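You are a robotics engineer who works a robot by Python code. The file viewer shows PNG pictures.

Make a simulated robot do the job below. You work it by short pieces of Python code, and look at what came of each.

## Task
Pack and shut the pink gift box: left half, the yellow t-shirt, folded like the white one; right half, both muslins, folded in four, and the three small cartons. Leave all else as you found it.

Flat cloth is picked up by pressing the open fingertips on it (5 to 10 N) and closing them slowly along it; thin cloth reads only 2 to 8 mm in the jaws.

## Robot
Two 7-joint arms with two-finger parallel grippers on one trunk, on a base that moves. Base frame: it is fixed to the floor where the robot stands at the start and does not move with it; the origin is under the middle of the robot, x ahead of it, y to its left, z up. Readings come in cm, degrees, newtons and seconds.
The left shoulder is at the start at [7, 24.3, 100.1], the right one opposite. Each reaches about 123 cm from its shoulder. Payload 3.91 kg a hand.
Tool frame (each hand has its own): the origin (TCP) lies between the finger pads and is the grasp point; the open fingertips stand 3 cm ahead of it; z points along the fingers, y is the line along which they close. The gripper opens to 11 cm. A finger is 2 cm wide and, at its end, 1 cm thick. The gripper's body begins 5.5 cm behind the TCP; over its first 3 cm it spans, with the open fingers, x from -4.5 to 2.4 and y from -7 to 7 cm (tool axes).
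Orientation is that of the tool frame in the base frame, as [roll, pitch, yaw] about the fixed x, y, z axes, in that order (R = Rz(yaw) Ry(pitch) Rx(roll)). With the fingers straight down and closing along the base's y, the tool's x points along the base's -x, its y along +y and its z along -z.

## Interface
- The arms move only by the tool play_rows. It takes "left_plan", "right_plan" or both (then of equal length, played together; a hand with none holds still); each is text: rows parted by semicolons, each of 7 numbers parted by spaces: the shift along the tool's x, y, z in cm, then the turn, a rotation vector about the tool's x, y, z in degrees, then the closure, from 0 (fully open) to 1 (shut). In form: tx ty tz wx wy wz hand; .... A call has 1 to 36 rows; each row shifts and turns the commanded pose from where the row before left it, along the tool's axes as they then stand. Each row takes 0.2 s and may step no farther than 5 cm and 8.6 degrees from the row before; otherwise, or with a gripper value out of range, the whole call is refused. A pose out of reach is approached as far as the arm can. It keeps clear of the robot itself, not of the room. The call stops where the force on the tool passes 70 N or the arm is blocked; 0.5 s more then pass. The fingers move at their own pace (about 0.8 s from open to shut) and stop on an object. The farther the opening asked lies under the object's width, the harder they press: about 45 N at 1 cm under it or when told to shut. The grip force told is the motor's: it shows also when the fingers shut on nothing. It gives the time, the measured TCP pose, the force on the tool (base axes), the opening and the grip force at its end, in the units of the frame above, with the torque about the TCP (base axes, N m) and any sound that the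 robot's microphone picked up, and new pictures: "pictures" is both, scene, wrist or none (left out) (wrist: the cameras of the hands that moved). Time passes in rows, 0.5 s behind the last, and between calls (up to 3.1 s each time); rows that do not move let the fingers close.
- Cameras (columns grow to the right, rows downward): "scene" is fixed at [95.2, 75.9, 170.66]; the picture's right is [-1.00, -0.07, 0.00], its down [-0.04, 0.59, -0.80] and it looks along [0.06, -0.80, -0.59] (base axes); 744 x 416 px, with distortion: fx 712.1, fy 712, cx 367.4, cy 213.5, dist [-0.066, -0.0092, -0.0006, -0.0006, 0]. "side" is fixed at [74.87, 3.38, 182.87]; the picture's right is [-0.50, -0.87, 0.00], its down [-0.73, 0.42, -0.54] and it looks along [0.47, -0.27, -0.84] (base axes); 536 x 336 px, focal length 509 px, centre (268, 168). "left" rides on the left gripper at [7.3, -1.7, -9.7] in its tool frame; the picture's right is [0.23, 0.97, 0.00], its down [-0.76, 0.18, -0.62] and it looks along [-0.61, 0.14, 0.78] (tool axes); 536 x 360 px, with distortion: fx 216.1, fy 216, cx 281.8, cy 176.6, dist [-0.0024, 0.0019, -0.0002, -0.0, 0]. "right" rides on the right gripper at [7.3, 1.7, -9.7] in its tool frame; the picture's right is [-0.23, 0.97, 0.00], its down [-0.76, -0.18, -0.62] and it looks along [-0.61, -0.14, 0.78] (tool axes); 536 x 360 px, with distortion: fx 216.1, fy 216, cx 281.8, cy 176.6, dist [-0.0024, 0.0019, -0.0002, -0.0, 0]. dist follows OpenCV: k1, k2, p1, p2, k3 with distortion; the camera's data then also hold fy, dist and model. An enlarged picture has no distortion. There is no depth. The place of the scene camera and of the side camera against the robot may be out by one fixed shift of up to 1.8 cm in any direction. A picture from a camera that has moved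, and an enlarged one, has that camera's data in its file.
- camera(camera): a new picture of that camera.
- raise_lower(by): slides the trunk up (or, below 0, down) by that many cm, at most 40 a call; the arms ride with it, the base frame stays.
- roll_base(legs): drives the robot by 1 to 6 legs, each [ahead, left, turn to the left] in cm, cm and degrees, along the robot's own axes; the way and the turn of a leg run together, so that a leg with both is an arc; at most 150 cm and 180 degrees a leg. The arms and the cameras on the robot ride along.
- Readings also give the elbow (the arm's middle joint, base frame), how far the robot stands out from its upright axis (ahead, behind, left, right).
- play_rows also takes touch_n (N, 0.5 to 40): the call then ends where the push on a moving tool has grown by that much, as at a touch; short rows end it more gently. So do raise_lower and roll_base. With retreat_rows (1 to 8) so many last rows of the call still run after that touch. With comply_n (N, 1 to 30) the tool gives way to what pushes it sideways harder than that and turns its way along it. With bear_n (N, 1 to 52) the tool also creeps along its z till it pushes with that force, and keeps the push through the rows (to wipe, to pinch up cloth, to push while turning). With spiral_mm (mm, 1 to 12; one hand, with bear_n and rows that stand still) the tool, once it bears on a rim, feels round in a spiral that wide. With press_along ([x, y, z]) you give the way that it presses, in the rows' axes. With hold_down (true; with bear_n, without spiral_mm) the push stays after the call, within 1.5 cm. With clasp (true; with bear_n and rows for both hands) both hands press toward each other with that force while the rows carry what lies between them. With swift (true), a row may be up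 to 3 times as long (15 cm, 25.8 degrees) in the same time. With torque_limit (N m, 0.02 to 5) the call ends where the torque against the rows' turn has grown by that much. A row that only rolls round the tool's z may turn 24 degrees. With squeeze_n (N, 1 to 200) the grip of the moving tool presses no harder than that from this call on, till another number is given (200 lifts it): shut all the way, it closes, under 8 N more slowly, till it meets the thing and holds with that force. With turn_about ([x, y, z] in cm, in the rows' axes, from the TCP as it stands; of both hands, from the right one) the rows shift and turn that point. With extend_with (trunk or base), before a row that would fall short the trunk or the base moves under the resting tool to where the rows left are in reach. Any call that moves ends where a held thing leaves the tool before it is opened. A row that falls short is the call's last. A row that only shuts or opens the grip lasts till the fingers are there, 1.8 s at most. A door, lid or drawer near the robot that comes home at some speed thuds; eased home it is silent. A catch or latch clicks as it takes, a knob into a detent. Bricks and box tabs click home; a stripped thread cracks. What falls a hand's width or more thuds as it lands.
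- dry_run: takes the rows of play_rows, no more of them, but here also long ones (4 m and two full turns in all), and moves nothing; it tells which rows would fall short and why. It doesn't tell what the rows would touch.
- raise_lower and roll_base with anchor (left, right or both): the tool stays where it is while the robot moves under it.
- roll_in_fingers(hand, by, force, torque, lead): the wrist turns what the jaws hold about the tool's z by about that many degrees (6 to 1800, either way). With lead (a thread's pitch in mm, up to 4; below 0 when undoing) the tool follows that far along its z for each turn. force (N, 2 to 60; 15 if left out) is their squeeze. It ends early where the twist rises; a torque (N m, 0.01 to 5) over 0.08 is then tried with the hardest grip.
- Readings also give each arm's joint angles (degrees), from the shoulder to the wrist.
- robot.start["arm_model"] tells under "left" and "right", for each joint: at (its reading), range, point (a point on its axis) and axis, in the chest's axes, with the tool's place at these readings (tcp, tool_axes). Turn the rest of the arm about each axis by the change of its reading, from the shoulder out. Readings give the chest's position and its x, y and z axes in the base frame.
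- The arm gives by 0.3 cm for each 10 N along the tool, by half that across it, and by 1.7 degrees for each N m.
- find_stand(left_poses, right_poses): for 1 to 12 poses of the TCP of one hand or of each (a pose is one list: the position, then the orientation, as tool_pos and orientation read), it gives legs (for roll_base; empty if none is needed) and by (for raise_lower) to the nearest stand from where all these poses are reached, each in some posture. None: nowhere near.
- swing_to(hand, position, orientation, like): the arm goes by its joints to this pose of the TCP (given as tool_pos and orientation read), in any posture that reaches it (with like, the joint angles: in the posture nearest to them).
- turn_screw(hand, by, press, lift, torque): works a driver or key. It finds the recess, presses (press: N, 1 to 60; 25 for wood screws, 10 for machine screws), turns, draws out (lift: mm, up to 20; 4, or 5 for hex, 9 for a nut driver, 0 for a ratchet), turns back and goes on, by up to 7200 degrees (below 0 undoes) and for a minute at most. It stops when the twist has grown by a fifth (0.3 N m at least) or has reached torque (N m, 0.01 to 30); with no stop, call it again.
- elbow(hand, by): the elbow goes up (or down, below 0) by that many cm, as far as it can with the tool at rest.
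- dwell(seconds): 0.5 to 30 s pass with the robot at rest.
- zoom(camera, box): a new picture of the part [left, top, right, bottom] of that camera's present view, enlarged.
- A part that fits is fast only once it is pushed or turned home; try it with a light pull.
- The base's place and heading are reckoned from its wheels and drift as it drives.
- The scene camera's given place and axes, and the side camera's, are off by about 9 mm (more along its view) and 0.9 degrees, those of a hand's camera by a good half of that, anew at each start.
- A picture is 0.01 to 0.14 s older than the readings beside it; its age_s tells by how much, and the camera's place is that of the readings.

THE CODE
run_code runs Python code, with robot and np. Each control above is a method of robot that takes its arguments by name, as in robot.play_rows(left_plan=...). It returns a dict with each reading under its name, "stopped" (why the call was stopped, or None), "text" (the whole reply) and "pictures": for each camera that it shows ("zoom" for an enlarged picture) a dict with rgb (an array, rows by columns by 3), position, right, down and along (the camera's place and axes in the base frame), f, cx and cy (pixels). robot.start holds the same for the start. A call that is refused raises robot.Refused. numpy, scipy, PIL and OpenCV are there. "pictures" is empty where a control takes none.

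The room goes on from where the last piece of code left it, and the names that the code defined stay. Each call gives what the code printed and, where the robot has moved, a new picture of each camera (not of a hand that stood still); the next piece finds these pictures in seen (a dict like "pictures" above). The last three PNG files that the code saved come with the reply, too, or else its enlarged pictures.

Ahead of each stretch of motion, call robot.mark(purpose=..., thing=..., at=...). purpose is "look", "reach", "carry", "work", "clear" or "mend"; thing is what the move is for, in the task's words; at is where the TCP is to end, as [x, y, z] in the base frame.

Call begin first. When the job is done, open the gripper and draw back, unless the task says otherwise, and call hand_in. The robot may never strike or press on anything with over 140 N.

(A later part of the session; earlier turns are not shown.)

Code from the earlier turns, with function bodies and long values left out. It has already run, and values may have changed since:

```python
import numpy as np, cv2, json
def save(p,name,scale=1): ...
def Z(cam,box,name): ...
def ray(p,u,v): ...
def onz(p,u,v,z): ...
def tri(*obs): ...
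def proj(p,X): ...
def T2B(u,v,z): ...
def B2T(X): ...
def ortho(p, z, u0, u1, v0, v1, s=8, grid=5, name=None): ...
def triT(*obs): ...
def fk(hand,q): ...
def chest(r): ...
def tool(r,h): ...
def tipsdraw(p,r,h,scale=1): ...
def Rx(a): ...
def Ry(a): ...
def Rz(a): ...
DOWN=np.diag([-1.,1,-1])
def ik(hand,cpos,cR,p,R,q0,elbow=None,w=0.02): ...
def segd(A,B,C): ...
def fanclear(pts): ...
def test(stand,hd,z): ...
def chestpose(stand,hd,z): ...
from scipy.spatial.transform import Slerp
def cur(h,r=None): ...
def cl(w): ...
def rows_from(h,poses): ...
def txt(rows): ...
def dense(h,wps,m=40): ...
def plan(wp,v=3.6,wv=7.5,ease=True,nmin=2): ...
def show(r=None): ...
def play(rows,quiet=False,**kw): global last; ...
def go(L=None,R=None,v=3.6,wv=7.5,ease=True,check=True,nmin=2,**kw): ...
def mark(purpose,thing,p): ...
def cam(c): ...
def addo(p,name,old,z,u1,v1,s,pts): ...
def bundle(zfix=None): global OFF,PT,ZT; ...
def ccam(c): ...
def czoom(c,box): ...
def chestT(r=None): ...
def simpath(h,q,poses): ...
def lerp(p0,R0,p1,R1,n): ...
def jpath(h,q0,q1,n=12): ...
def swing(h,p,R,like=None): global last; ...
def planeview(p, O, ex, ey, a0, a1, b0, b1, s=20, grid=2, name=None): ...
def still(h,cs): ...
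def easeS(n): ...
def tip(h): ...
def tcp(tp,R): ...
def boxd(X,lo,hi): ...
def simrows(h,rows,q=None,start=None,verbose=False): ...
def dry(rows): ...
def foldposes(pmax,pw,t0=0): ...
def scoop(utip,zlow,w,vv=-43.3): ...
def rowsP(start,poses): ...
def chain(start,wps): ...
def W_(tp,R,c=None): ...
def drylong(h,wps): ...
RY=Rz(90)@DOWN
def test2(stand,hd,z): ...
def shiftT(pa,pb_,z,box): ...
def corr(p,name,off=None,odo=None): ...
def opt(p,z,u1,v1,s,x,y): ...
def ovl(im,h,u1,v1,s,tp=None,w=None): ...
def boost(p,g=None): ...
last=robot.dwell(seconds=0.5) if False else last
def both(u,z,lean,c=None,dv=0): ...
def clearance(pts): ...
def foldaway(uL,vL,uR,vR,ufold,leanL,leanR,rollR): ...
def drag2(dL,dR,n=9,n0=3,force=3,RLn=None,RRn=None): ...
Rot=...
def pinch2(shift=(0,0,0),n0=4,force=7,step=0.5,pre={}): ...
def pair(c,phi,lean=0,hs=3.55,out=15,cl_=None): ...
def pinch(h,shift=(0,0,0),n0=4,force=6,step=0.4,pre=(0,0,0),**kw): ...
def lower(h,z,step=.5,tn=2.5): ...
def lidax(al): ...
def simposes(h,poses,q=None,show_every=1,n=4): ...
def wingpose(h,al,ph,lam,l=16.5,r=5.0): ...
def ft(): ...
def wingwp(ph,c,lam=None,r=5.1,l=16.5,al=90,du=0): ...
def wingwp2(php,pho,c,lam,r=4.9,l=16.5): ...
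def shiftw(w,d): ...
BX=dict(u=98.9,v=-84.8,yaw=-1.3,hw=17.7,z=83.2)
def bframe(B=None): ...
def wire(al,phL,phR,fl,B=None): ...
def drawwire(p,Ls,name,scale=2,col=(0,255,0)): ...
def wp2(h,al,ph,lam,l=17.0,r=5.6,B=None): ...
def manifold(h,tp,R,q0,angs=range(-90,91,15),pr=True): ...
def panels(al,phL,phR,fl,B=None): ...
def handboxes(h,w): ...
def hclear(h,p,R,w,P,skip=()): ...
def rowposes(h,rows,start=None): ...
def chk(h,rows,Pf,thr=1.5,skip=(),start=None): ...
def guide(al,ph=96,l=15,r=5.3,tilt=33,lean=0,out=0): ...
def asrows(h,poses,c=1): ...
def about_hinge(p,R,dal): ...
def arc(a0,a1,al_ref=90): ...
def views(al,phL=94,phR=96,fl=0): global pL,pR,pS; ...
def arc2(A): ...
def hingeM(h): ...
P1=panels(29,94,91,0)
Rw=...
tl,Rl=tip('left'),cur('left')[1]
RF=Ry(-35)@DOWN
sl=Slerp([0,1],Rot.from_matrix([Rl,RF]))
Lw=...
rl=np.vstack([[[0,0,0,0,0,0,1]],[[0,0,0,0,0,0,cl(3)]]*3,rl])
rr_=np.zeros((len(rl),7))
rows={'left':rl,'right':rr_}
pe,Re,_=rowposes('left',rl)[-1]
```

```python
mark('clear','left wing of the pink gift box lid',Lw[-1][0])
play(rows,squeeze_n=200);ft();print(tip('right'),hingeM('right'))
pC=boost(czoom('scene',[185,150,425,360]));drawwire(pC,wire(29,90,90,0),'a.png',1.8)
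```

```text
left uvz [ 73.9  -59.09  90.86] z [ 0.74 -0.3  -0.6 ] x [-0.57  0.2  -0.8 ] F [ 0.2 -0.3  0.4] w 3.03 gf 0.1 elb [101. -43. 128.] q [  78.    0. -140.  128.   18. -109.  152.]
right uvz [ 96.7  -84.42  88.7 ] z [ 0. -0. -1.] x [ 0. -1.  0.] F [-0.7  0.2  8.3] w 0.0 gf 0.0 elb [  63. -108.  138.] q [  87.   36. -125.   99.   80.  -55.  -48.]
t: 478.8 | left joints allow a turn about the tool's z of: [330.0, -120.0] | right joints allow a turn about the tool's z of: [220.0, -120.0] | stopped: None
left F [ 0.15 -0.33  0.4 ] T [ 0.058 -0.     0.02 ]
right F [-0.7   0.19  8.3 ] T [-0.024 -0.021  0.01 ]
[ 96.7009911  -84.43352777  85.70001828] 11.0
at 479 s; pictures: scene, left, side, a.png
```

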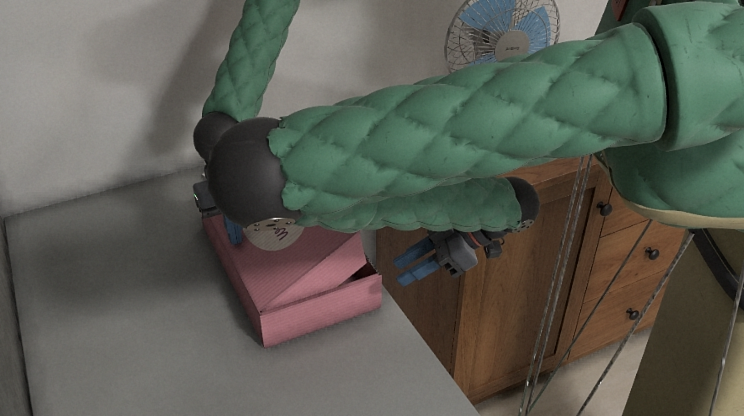

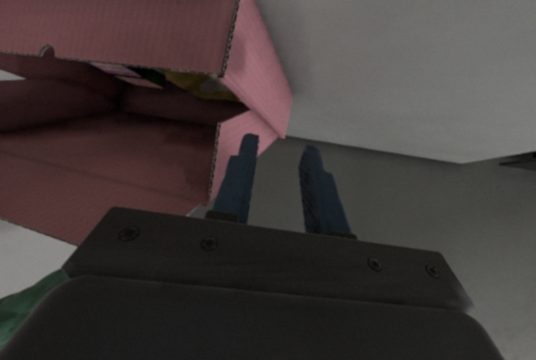

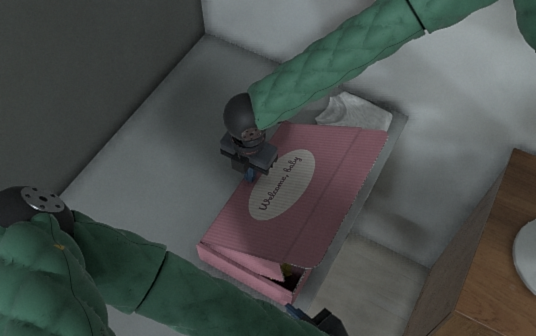

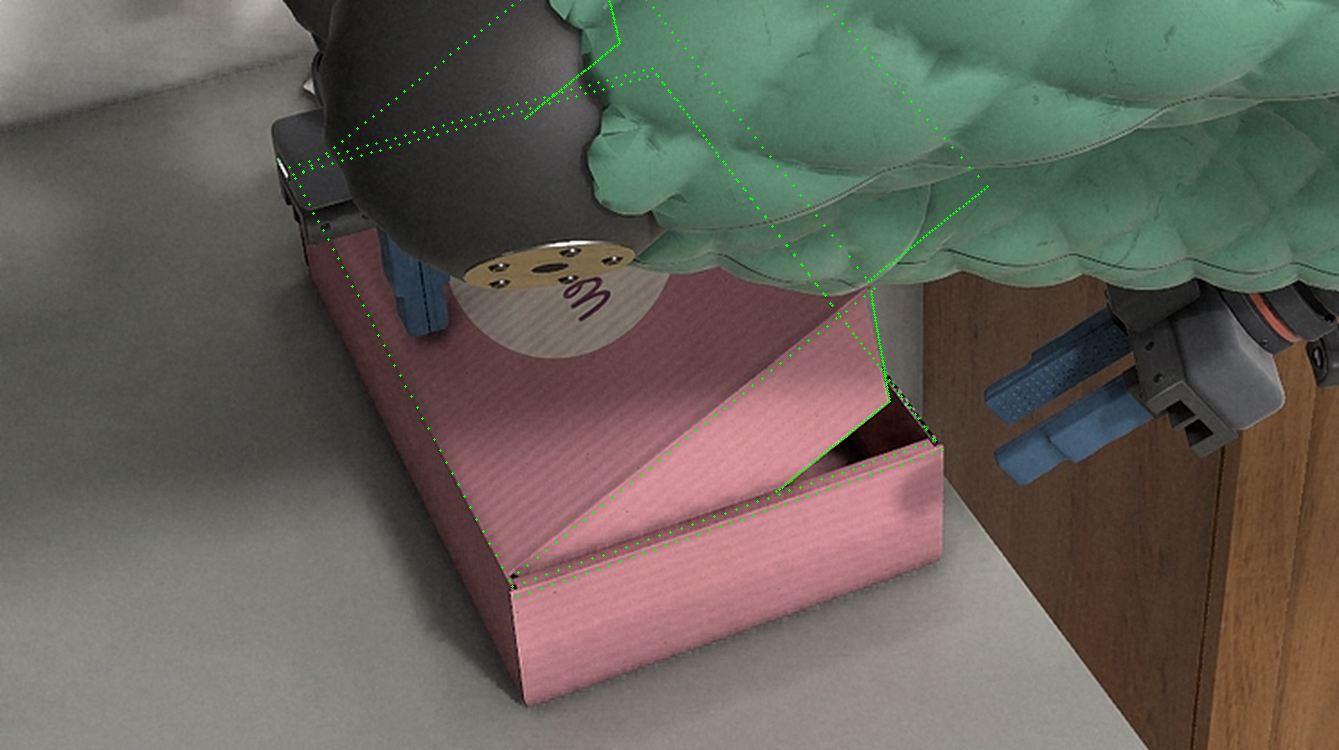

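```python
z1=boost(czoom('left',[0,0,300,200]));save(z1,'a.png',2.2)
pL=boost(ccam('left'))
O,Q=bframe()
planeview(pL,O+Q@np.array([-22.5,0,0]),Q@np.array([0,-1,0]),[0,0,1],-20,20,-9,3,30,grid=1,name='b.png')
e,n=lidax(29)
planeview(pL,O,Q@np.array([0,-1,0]),Q@e,-20,20,14,32,30,grid=2,name='c.png')
```

```text
at 479 s; pictures: a.png, b.png, c.png
```

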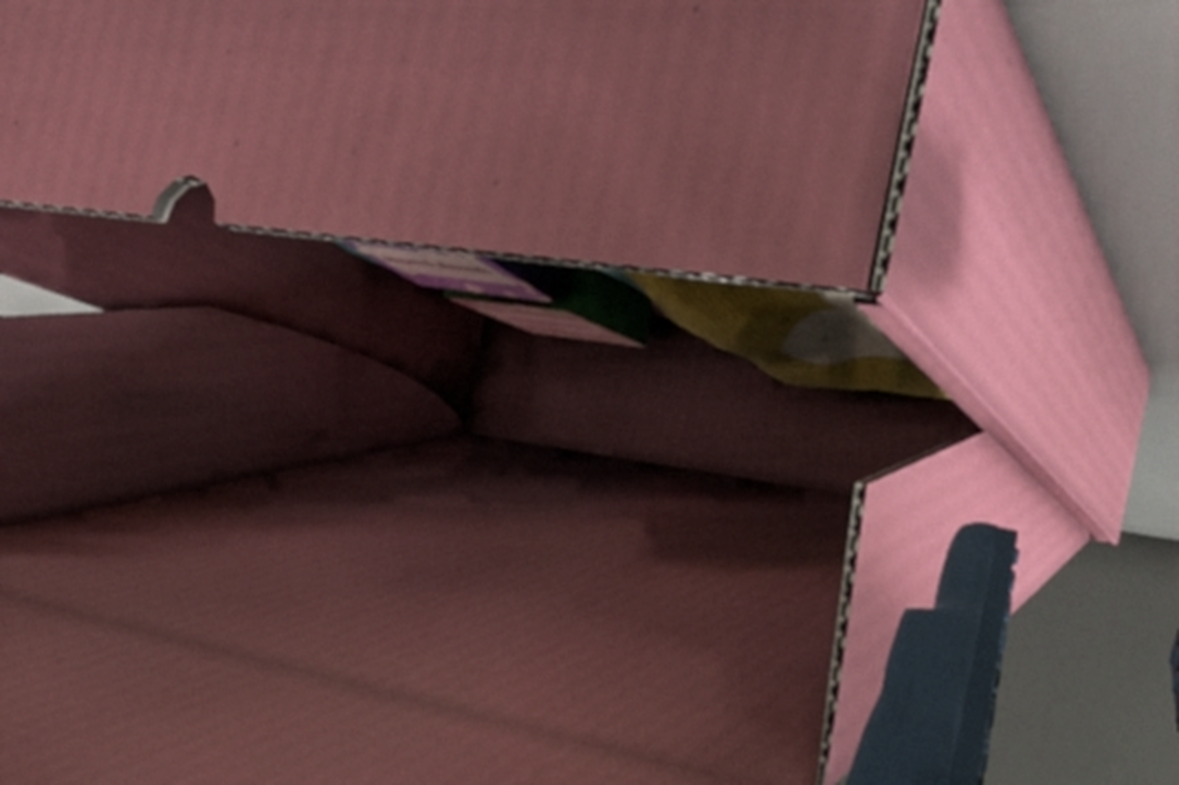

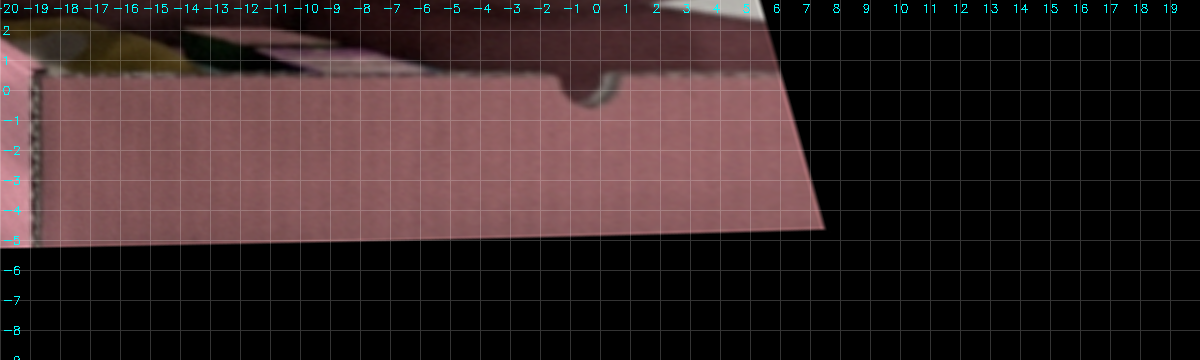

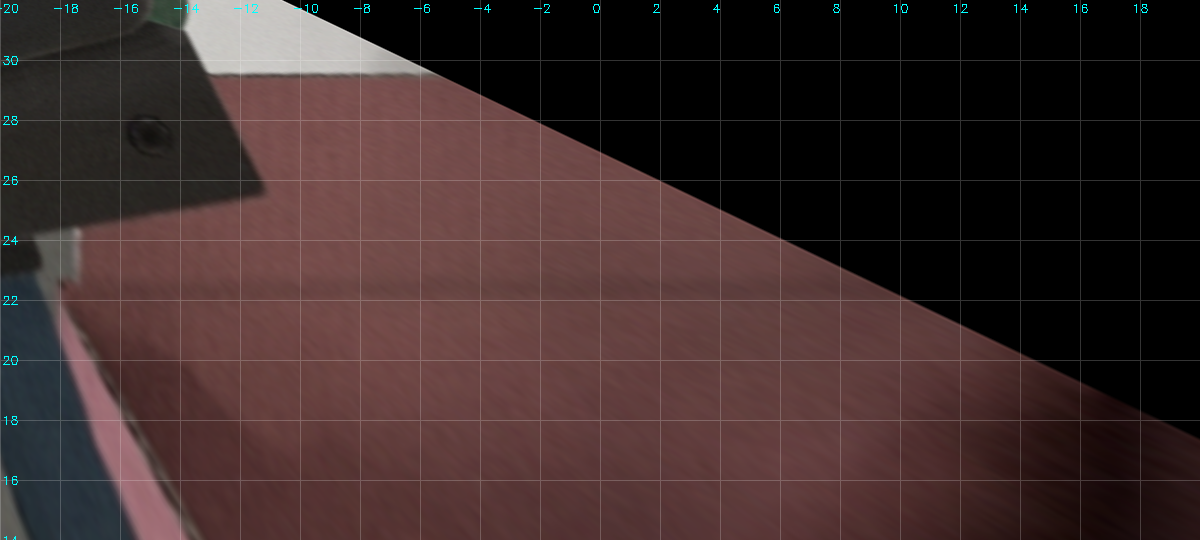

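```python
rr_=np.zeros((12,7));rr_[:,6]=1;rr_[:7,1]=.055
mark('work','lid of the pink gift box',(96.3,-84.5,87.1))
play({'right':rr_},bear_n=16,hold_down=True);ft();print(tip('right'))
print(last['text'][-500:])
pC=boost(czoom('scene',[185,150,425,360]));drawwire(pC,wire(1,90,90,0),'a.png',1.8)
pL=boost(ccam('left'));drawwire(pL,wire(1,90,90,0),'b.png')
pS=boost(czoom('side',[170,90,390,330]));drawwire(pS,wire(1,90,90,0),'c.png',2.5)
```

```text
left uvz [ 73.8  -59.07  90.84] z [ 0.74 -0.3  -0.6 ] x [-0.57  0.2  -0.8 ] F [-0.1 -0.6  0.4] w 3.03 gf 0.0 elb [101. -43. 128.] q [  78.    0. -140.  128.   18. -109.  152.]
right uvz [ 96.36 -84.42  87.94] z [ 0.   -0.01 -1.  ] x [ 0.   -1.    0.01] F [-1.5  0.6 12.8] w 0.0 gf 0.9 elb [  63. -108.  137.] q [  86.   36. -125.   99.   79.  -54.  -48.]
t: 481.6 | right joints allow a turn about the tool's z of: [220.0, -120.0] | stopped: None
left F [-0.14 -0.62  0.4 ] T [ 0.079 -0.024  0.06 ]
right F [-1.53  0.57 12.8 ] T [-0.029  0.087 -0.01 ]
[ 96.36486525 -84.4351211   84.94004112]
ight_wrist_torque: [-0.07, 0.06, -0.01]
right_width: 0.0
right_gripper_force: 0.9
right_joint angles: [86.5, 35.6, -124.7, 98.6, 79.4, -54.4, -47.6]
right_elbow: [109.9, -59.9, 137.3]
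right joints allow a turn about the tool's z of: [220.0, -120.0]
trunk travel left (down, up): [-86.6, 7.4]
robot x, y, heading: [52.41, -12.57, 5.8]
stands out: [79.0, 27.0, 32.0, 63.0]
chest position: [53.28, -12.67, 142.1]
chest axes: [[0.9944, 0.1054, -0.0084], [-0.1054, 0.9944, 0.0022], [0.0086, -0.0013, 1.0]]
at 482 s; pictures: scene, right, side, a.png, b.png, c.png
```

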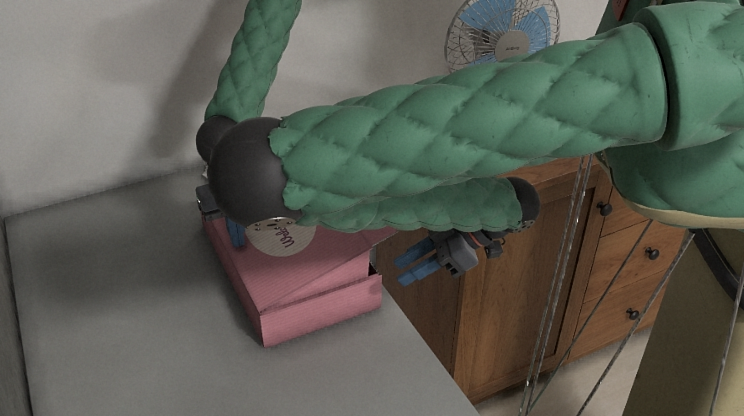

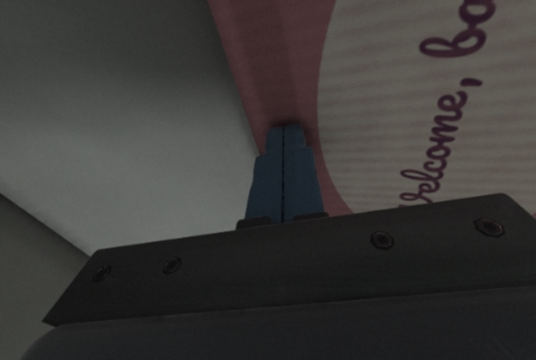

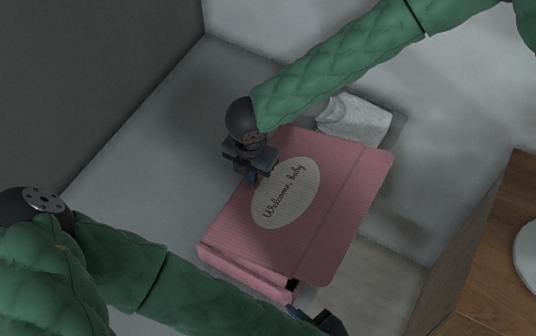

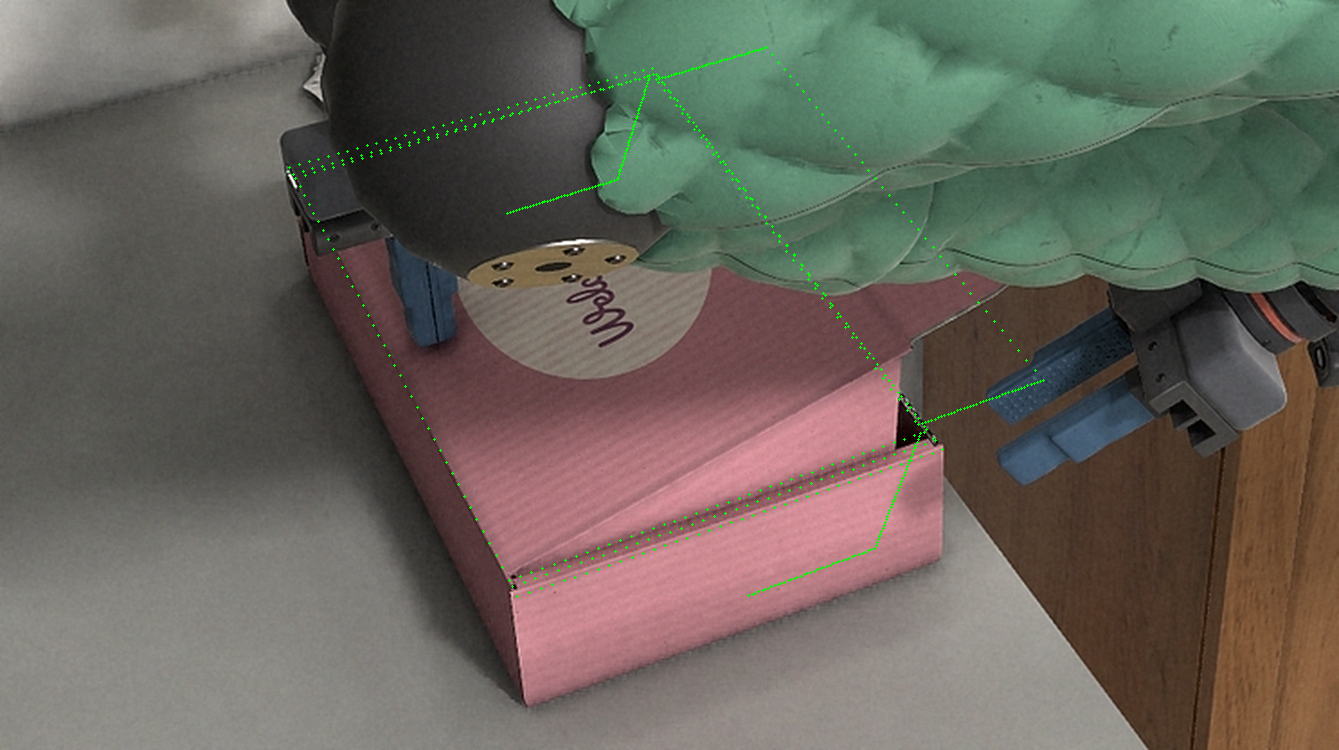

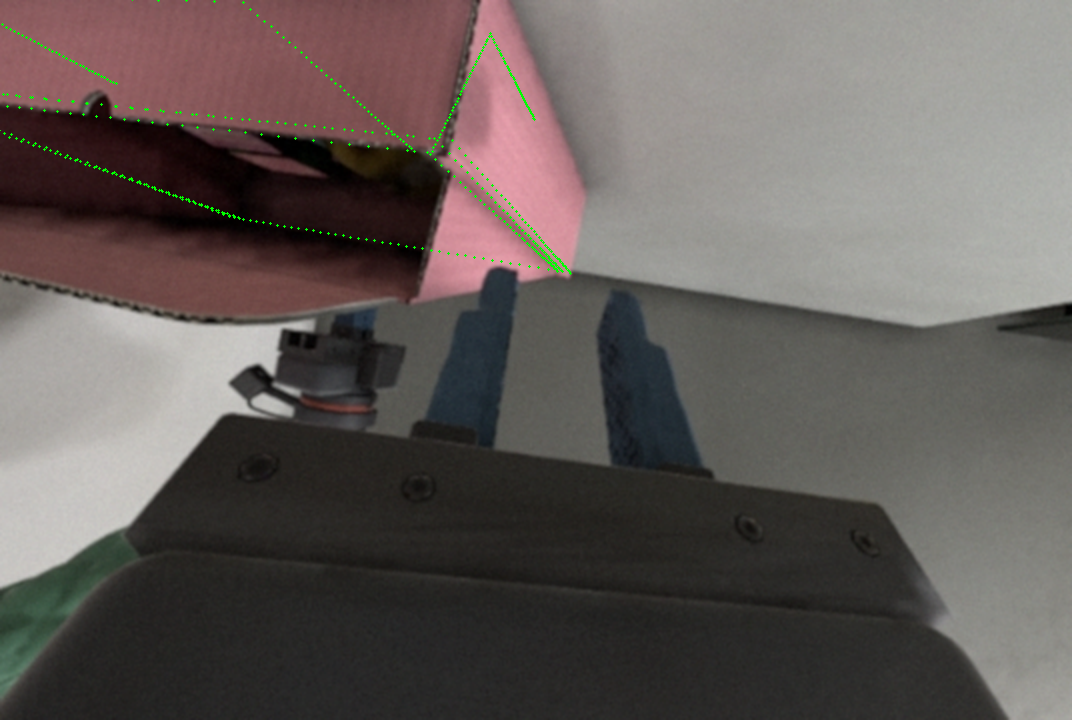

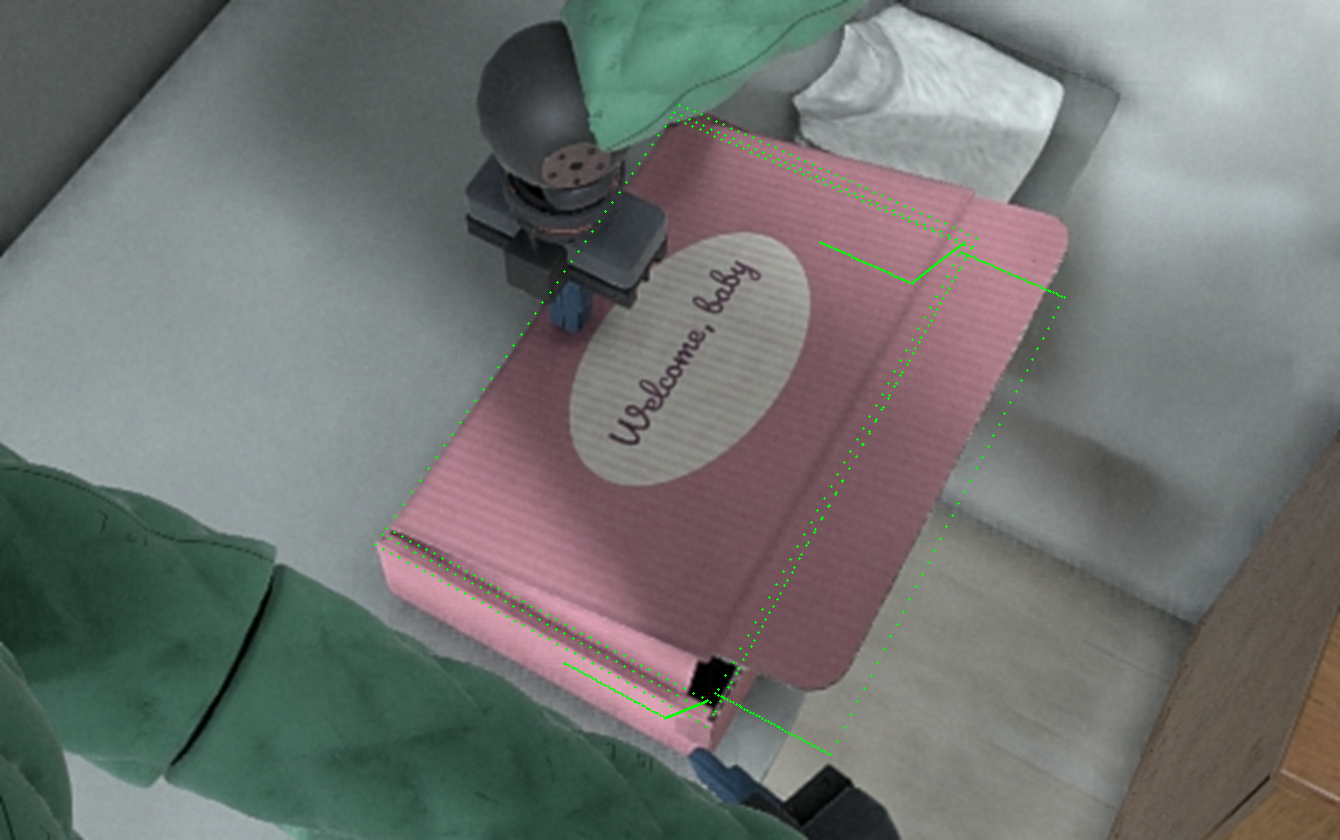

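```python
pL=boost(ccam('left'));drawwire(pL,wire(10,90,90,0),'b.png')
pS=boost(czoom('side',[170,90,390,330]));drawwire(pS,wire(10,90,90,0),'c.png',2.5)
pR=ccam('right');print(B2T(np.array(pR['position'])), cur('right')[0]+cur('right')[1]@[7.3,1.7,-9.7])
```

```text
[ 95.18070209 -90.83884014  97.04194504] [ 94.6774925  -91.67148033  97.67808957]
at 482 s; pictures: b.png, c.png
```

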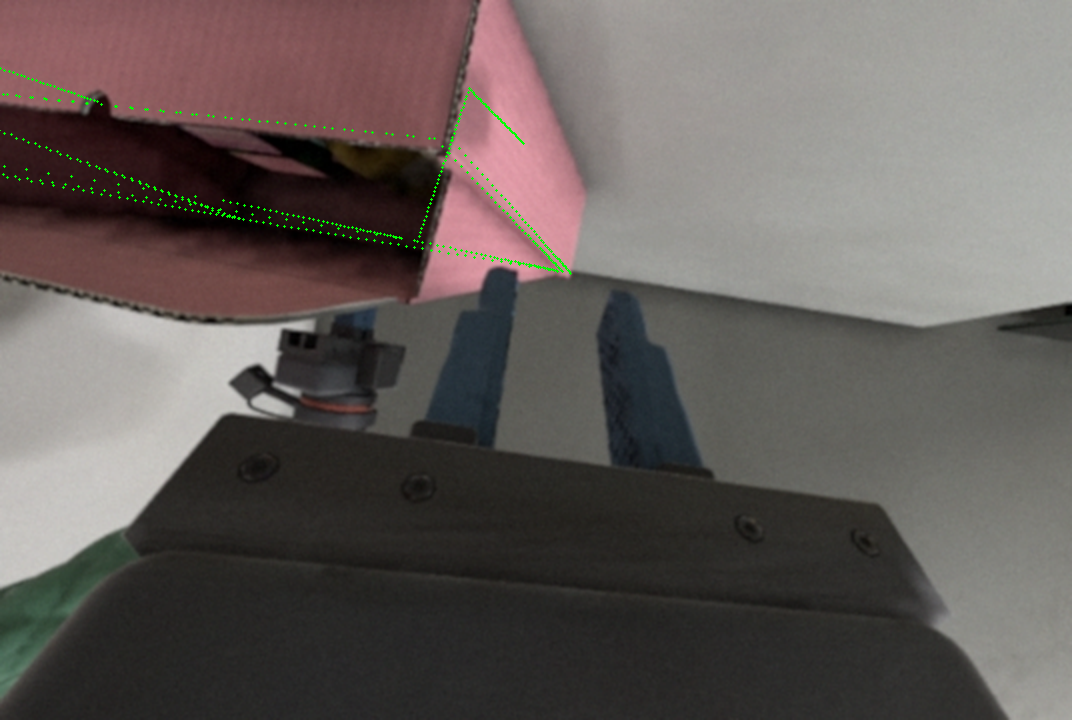

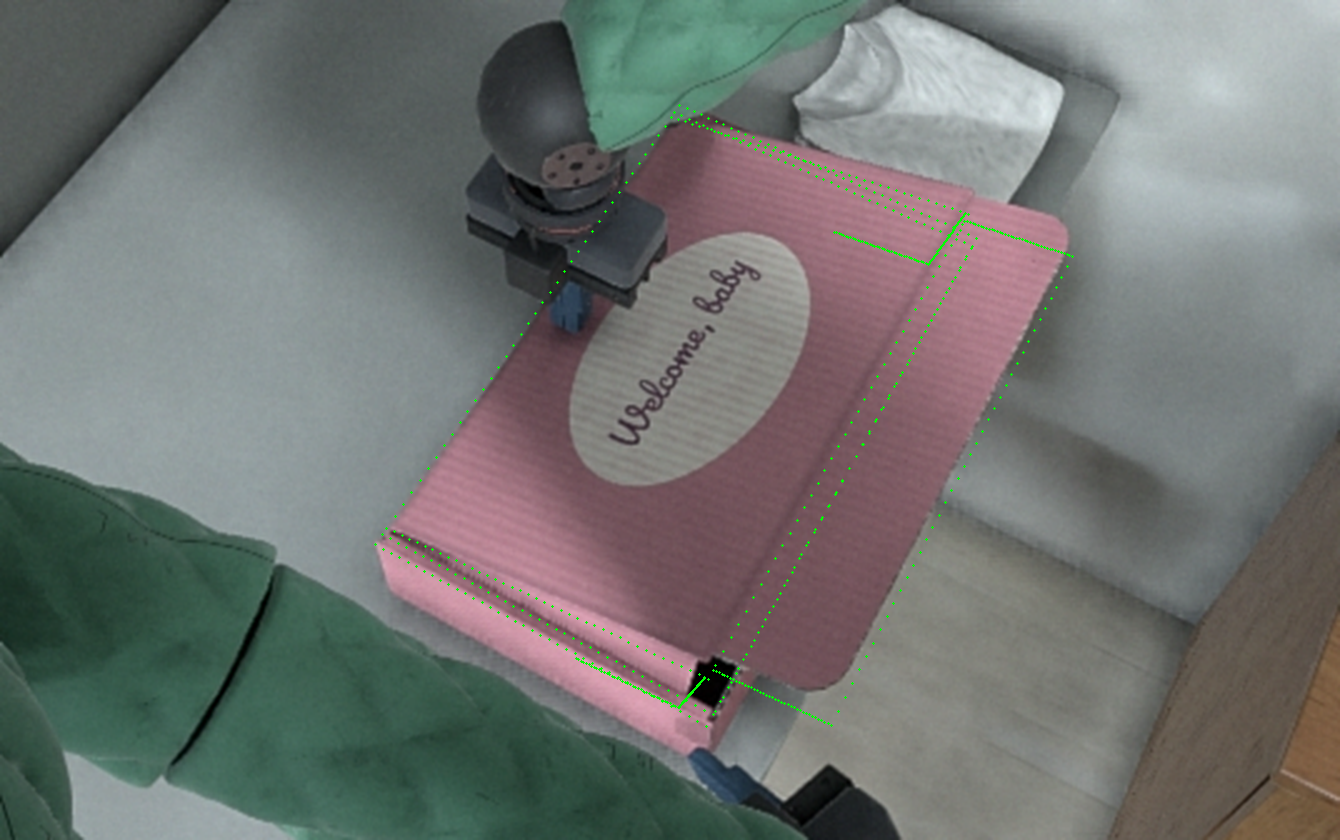

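```python
R0=cur('left')[1];sl=Slerp([0,1],Rot.from_matrix([R0,RF]))
Lw=[W_((74,-61.5,93.3),sl(.35).as_matrix(),cl(3)),W_((72,-70,94.8),sl(.7).as_matrix(),cl(3)),W_((71.2,-84.5,93.3),RF,cl(3))]
rows=plan({'left':Lw},v=3.0,wv=6);print(len(rows['left']))
chk('left',rows['left'],panels(16,90,90,0),thr=1.5)
assert dry(rows)
mark('reach','front flap of the pink gift box',Lw[-1][0])
play(rows);ft();print(tip('right'))
def v3(al,fl,which=('left','side','scene')):
    global pL,pS,pC,pR
    Ls=wire(al,90,90,fl)
    for nm,c in zip('abc',which):
        if c=='left': pL=boost(ccam('left'));drawwire(pL,Ls,nm+'.png')
        if c=='right': pR=boost(ccam('right'));drawwire(pR,Ls,nm+'.png')
        if c=='side': pS=boost(czoom('side',[170,90,390,330]));drawwire(pS,Ls,nm+'.png',2.5)
        if c=='scene': pC=boost(czoom('scene',[185,150,425,360]));drawwire(pC,Ls,nm+'.png',1.8)
v3(1,0)
```

```text
12
l 10 [ 71.2 -83.5  93.6] 3.0 {'f+/flap': 1.3, 'f-/flap': 1.4}
l 11 [ 71.2 -84.5  93.3] 3.0 {'f+/flap': 1.1, 'f-/flap': 1.1}
12 rows: every row is in reach
left clear (9.8, 'fan') err 0.0 end q [  72.  -11. -111.  100.   47. -104.  141.] elb [ 94. -52. 124.]
left uvz [ 69.53 -84.57  95.71] z [ 0.57  0.   -0.82] x [-0.82 -0.   -0.57] F [ 0.3 -0.2  0.2] w 3.03 gf 0.0 elb [ 94. -51. 123.] q [  70.  -10. -110.  101.   45. -106.  141.]
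right uvz [ 96.26 -84.42  87.22] z [-0. -0. -1.] x [ 0. -1.  0.] F [-4.  -0.6 14.6] w 0.0 gf 1.5 elb [  64. -108.  137.] q [  86.   35. -125.   98.   79.  -54.  -48.]
t: 484.4 | left joints allow a turn about the tool's z of: [150.0, -40.0] | stopped: None
left F [ 0.26 -0.15  0.2 ] T [0.019 0.012 0.01 ]
right F [-4.   -0.63 14.6 ] T [-0.036  0.115  0.   ]
[ 96.25157279 -84.4349709   84.22002285]
at 484 s; pictures: scene, right, left, side, a.png, b.png, c.png
```

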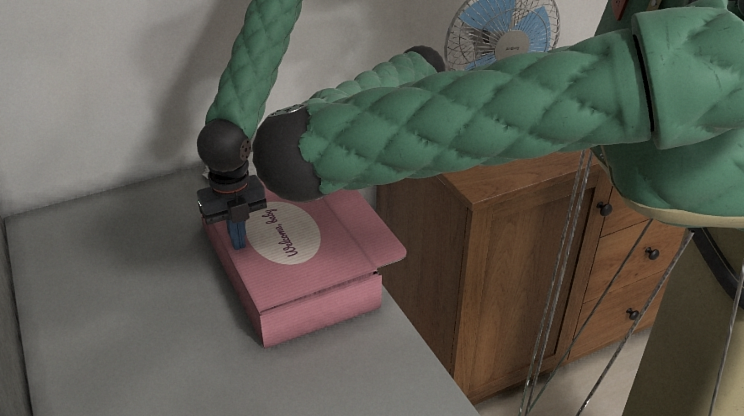

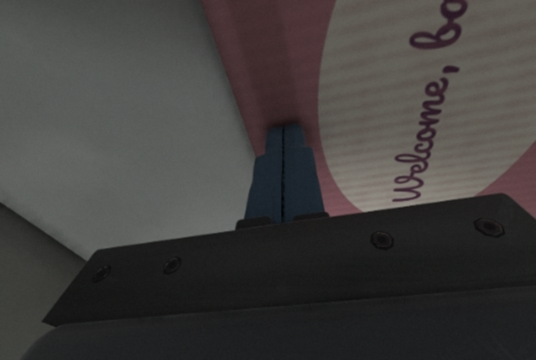

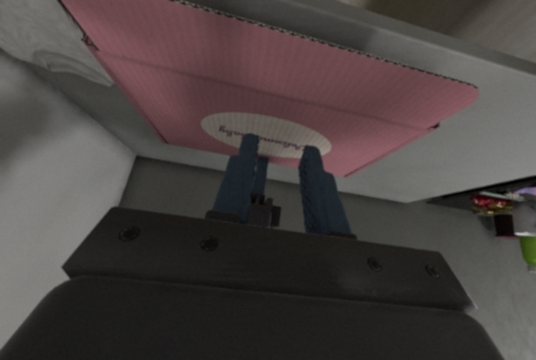

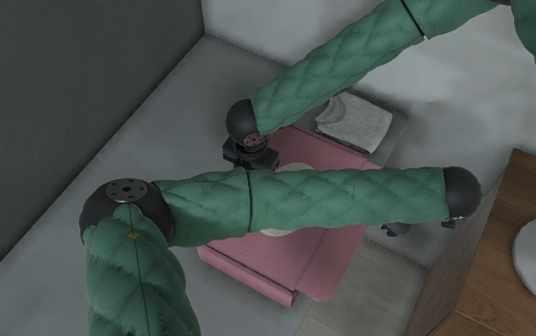

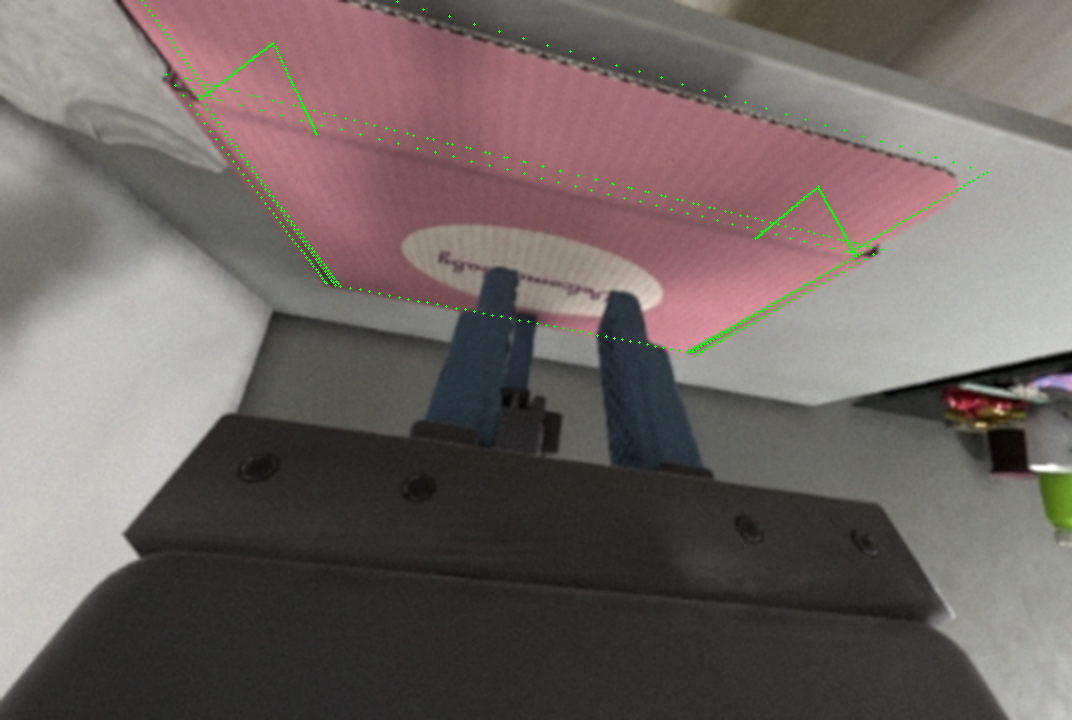

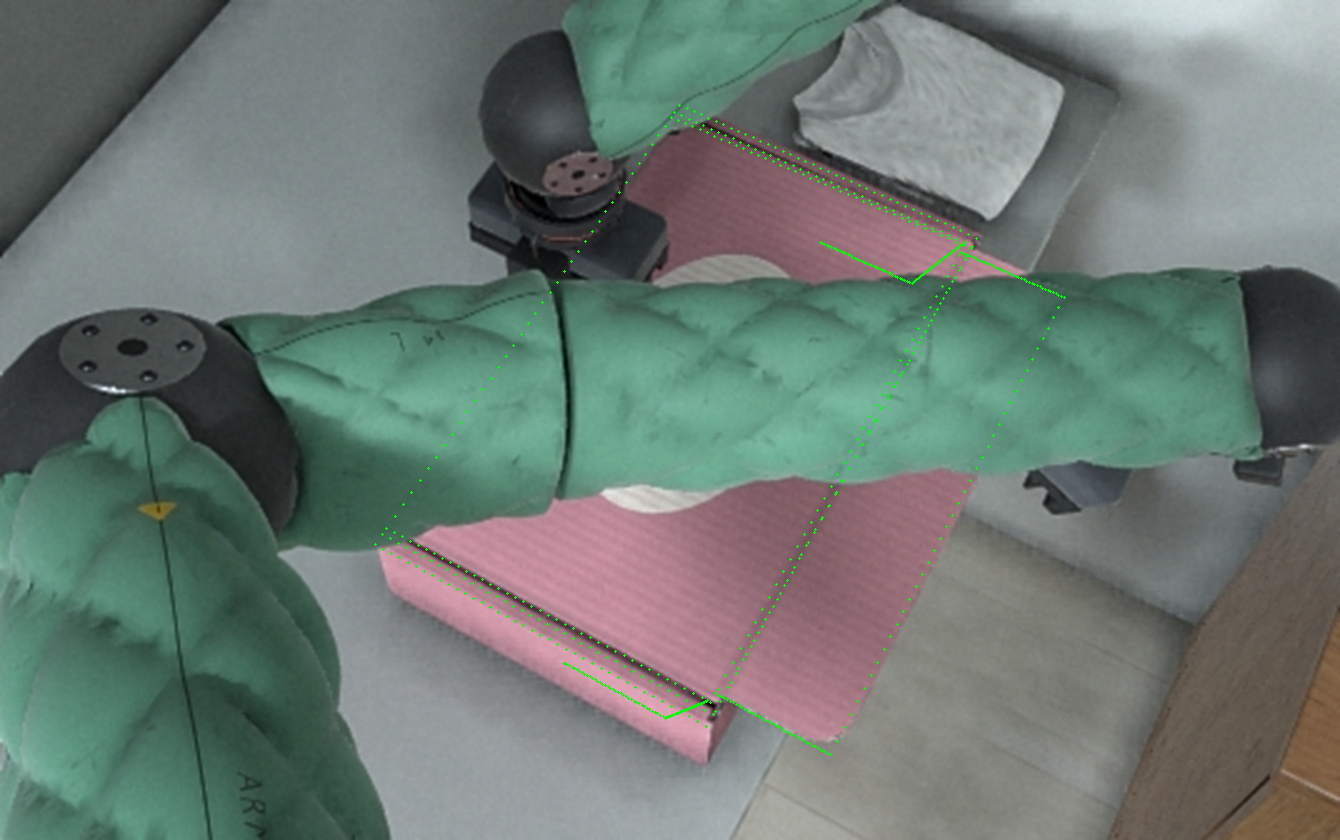

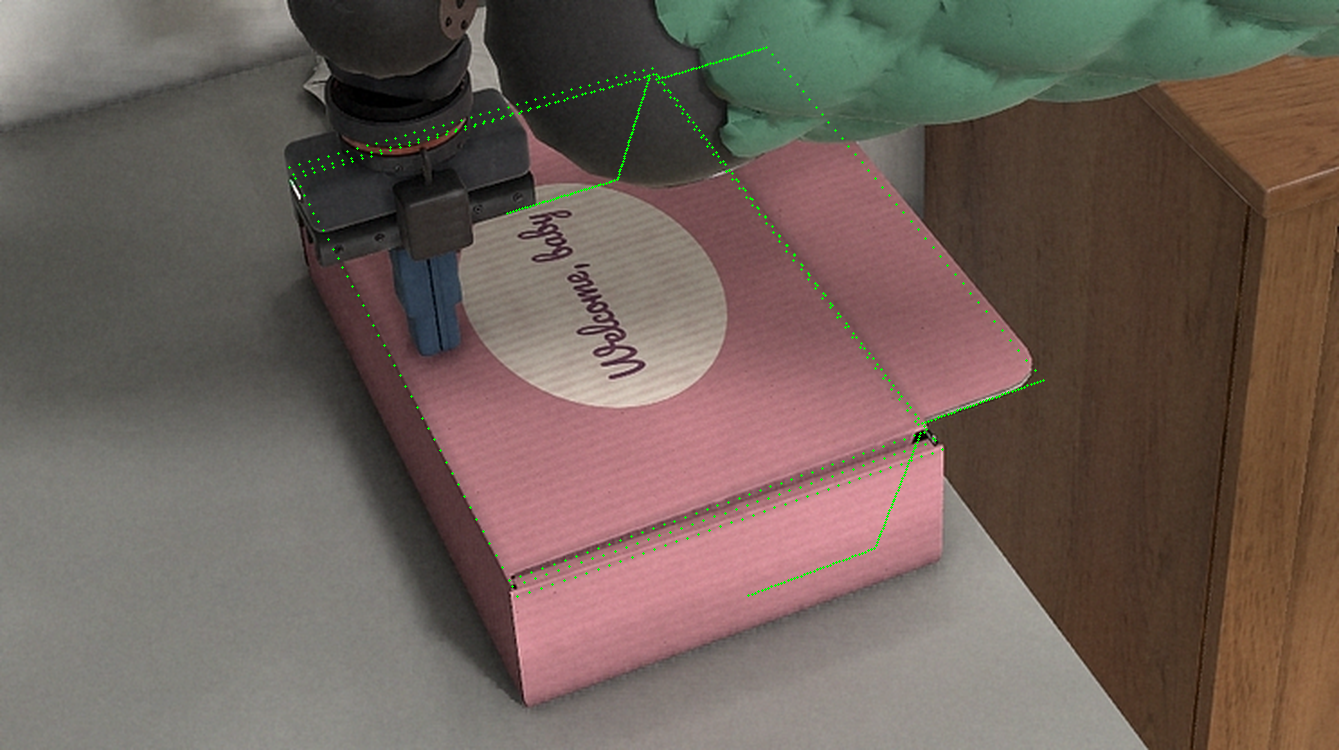

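```python
HU,HZ2,LL=98.75,83.85,21.9
def crease(al): return np.array([HU-LL*np.cos(np.radians(al)),-84.5,HZ2+LL*np.sin(np.radians(al))])
def ftip(al,th,sB=4.7,R=RF):
    t=np.radians(th);f=np.array([-np.cos(t),0,-np.sin(t)]);m=np.array([-np.sin(t),0,np.cos(t)]);C=crease(al)+.15*m
    return C+(sB+2)*f-R[:,0] if th<35 else C+sB*f+R[:,0]
Lw=[W_(ftip(2,0)+[0,0,.8],RF,cl(3))]
rows=plan({'left':Lw},v=3.0,wv=6)
mark('work','front flap of the pink gift box',tcp(ftip(4.5,52),RF))
path=[(1,5),(1.5,15),(2,25),(2.6,35),(3.3,44),(4.5,52)]
print([ftip(*a).round(1) for a in path])
r2=plan({'left':Lw+[W_(ftip(*a),RF,cl(3)) for a in path]},v=2.0);assert dry(r2)
play(rows,quiet=True)
rows=plan({'left':[W_(ftip(*a),RF,cl(3)) for a in path]},v=.7,ease=False);print(len(rows['left']))
play(rows,touch_n=20);ft();print(tip('left').round(2),tip('right').round(2))
BX.update(u=HU,z=HZ2)
v3(4.5,56.5)
```

```text
[array([ 71. , -84.5,  84.4]), array([ 71.2, -84.5,  83.4]), array([ 71.5, -84.5,  82.5]), array([ 72.1, -84.5,  81.7]), array([ 72.6, -84.5,  81.4]), array([ 73.1, -84.5,  81.4])]
9 rows: every row is in reach
left clear (9.4, 'fan') err 0.0 end q [  65.  -10. -117.   90.   40.  -96.  139.] elb [ 92. -50. 118.]
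9
left uvz [ 70.91 -84.55  84.03] z [ 0.56 -0.   -0.83] x [-0.83  0.01 -0.56] F [-9.9 -1.4  3.8] w 3.03 gf 0.1 elb [ 92. -50. 118.] q [  65.  -10. -117.   92.   40.  -97.  140.]
right uvz [ 96.45 -84.45  87.2 ] z [ 0.01 -0.   -1.  ] x [ 0. -1.  0.] F [ 2.2  0.1 15.5] w 0.0 gf 0.2 elb [  64. -108.  137.] q [  86.   35. -125.   98.   79.  -54.  -48.]
t: 488.6 | left joints allow a turn about the tool's z of: [110.0, -80.0] | stopped: None
left F [-9.93 -1.38  3.8 ] T [0.132 0.259 0.25 ]
right F [ 2.25  0.05 15.5 ] T [-0.022 -0.115  0.   ]
[ 72.61 -84.56  81.55] [ 96.47 -84.46  84.2 ]
at 489 s; pictures: scene, left, side, a.png, b.png, c.png
```

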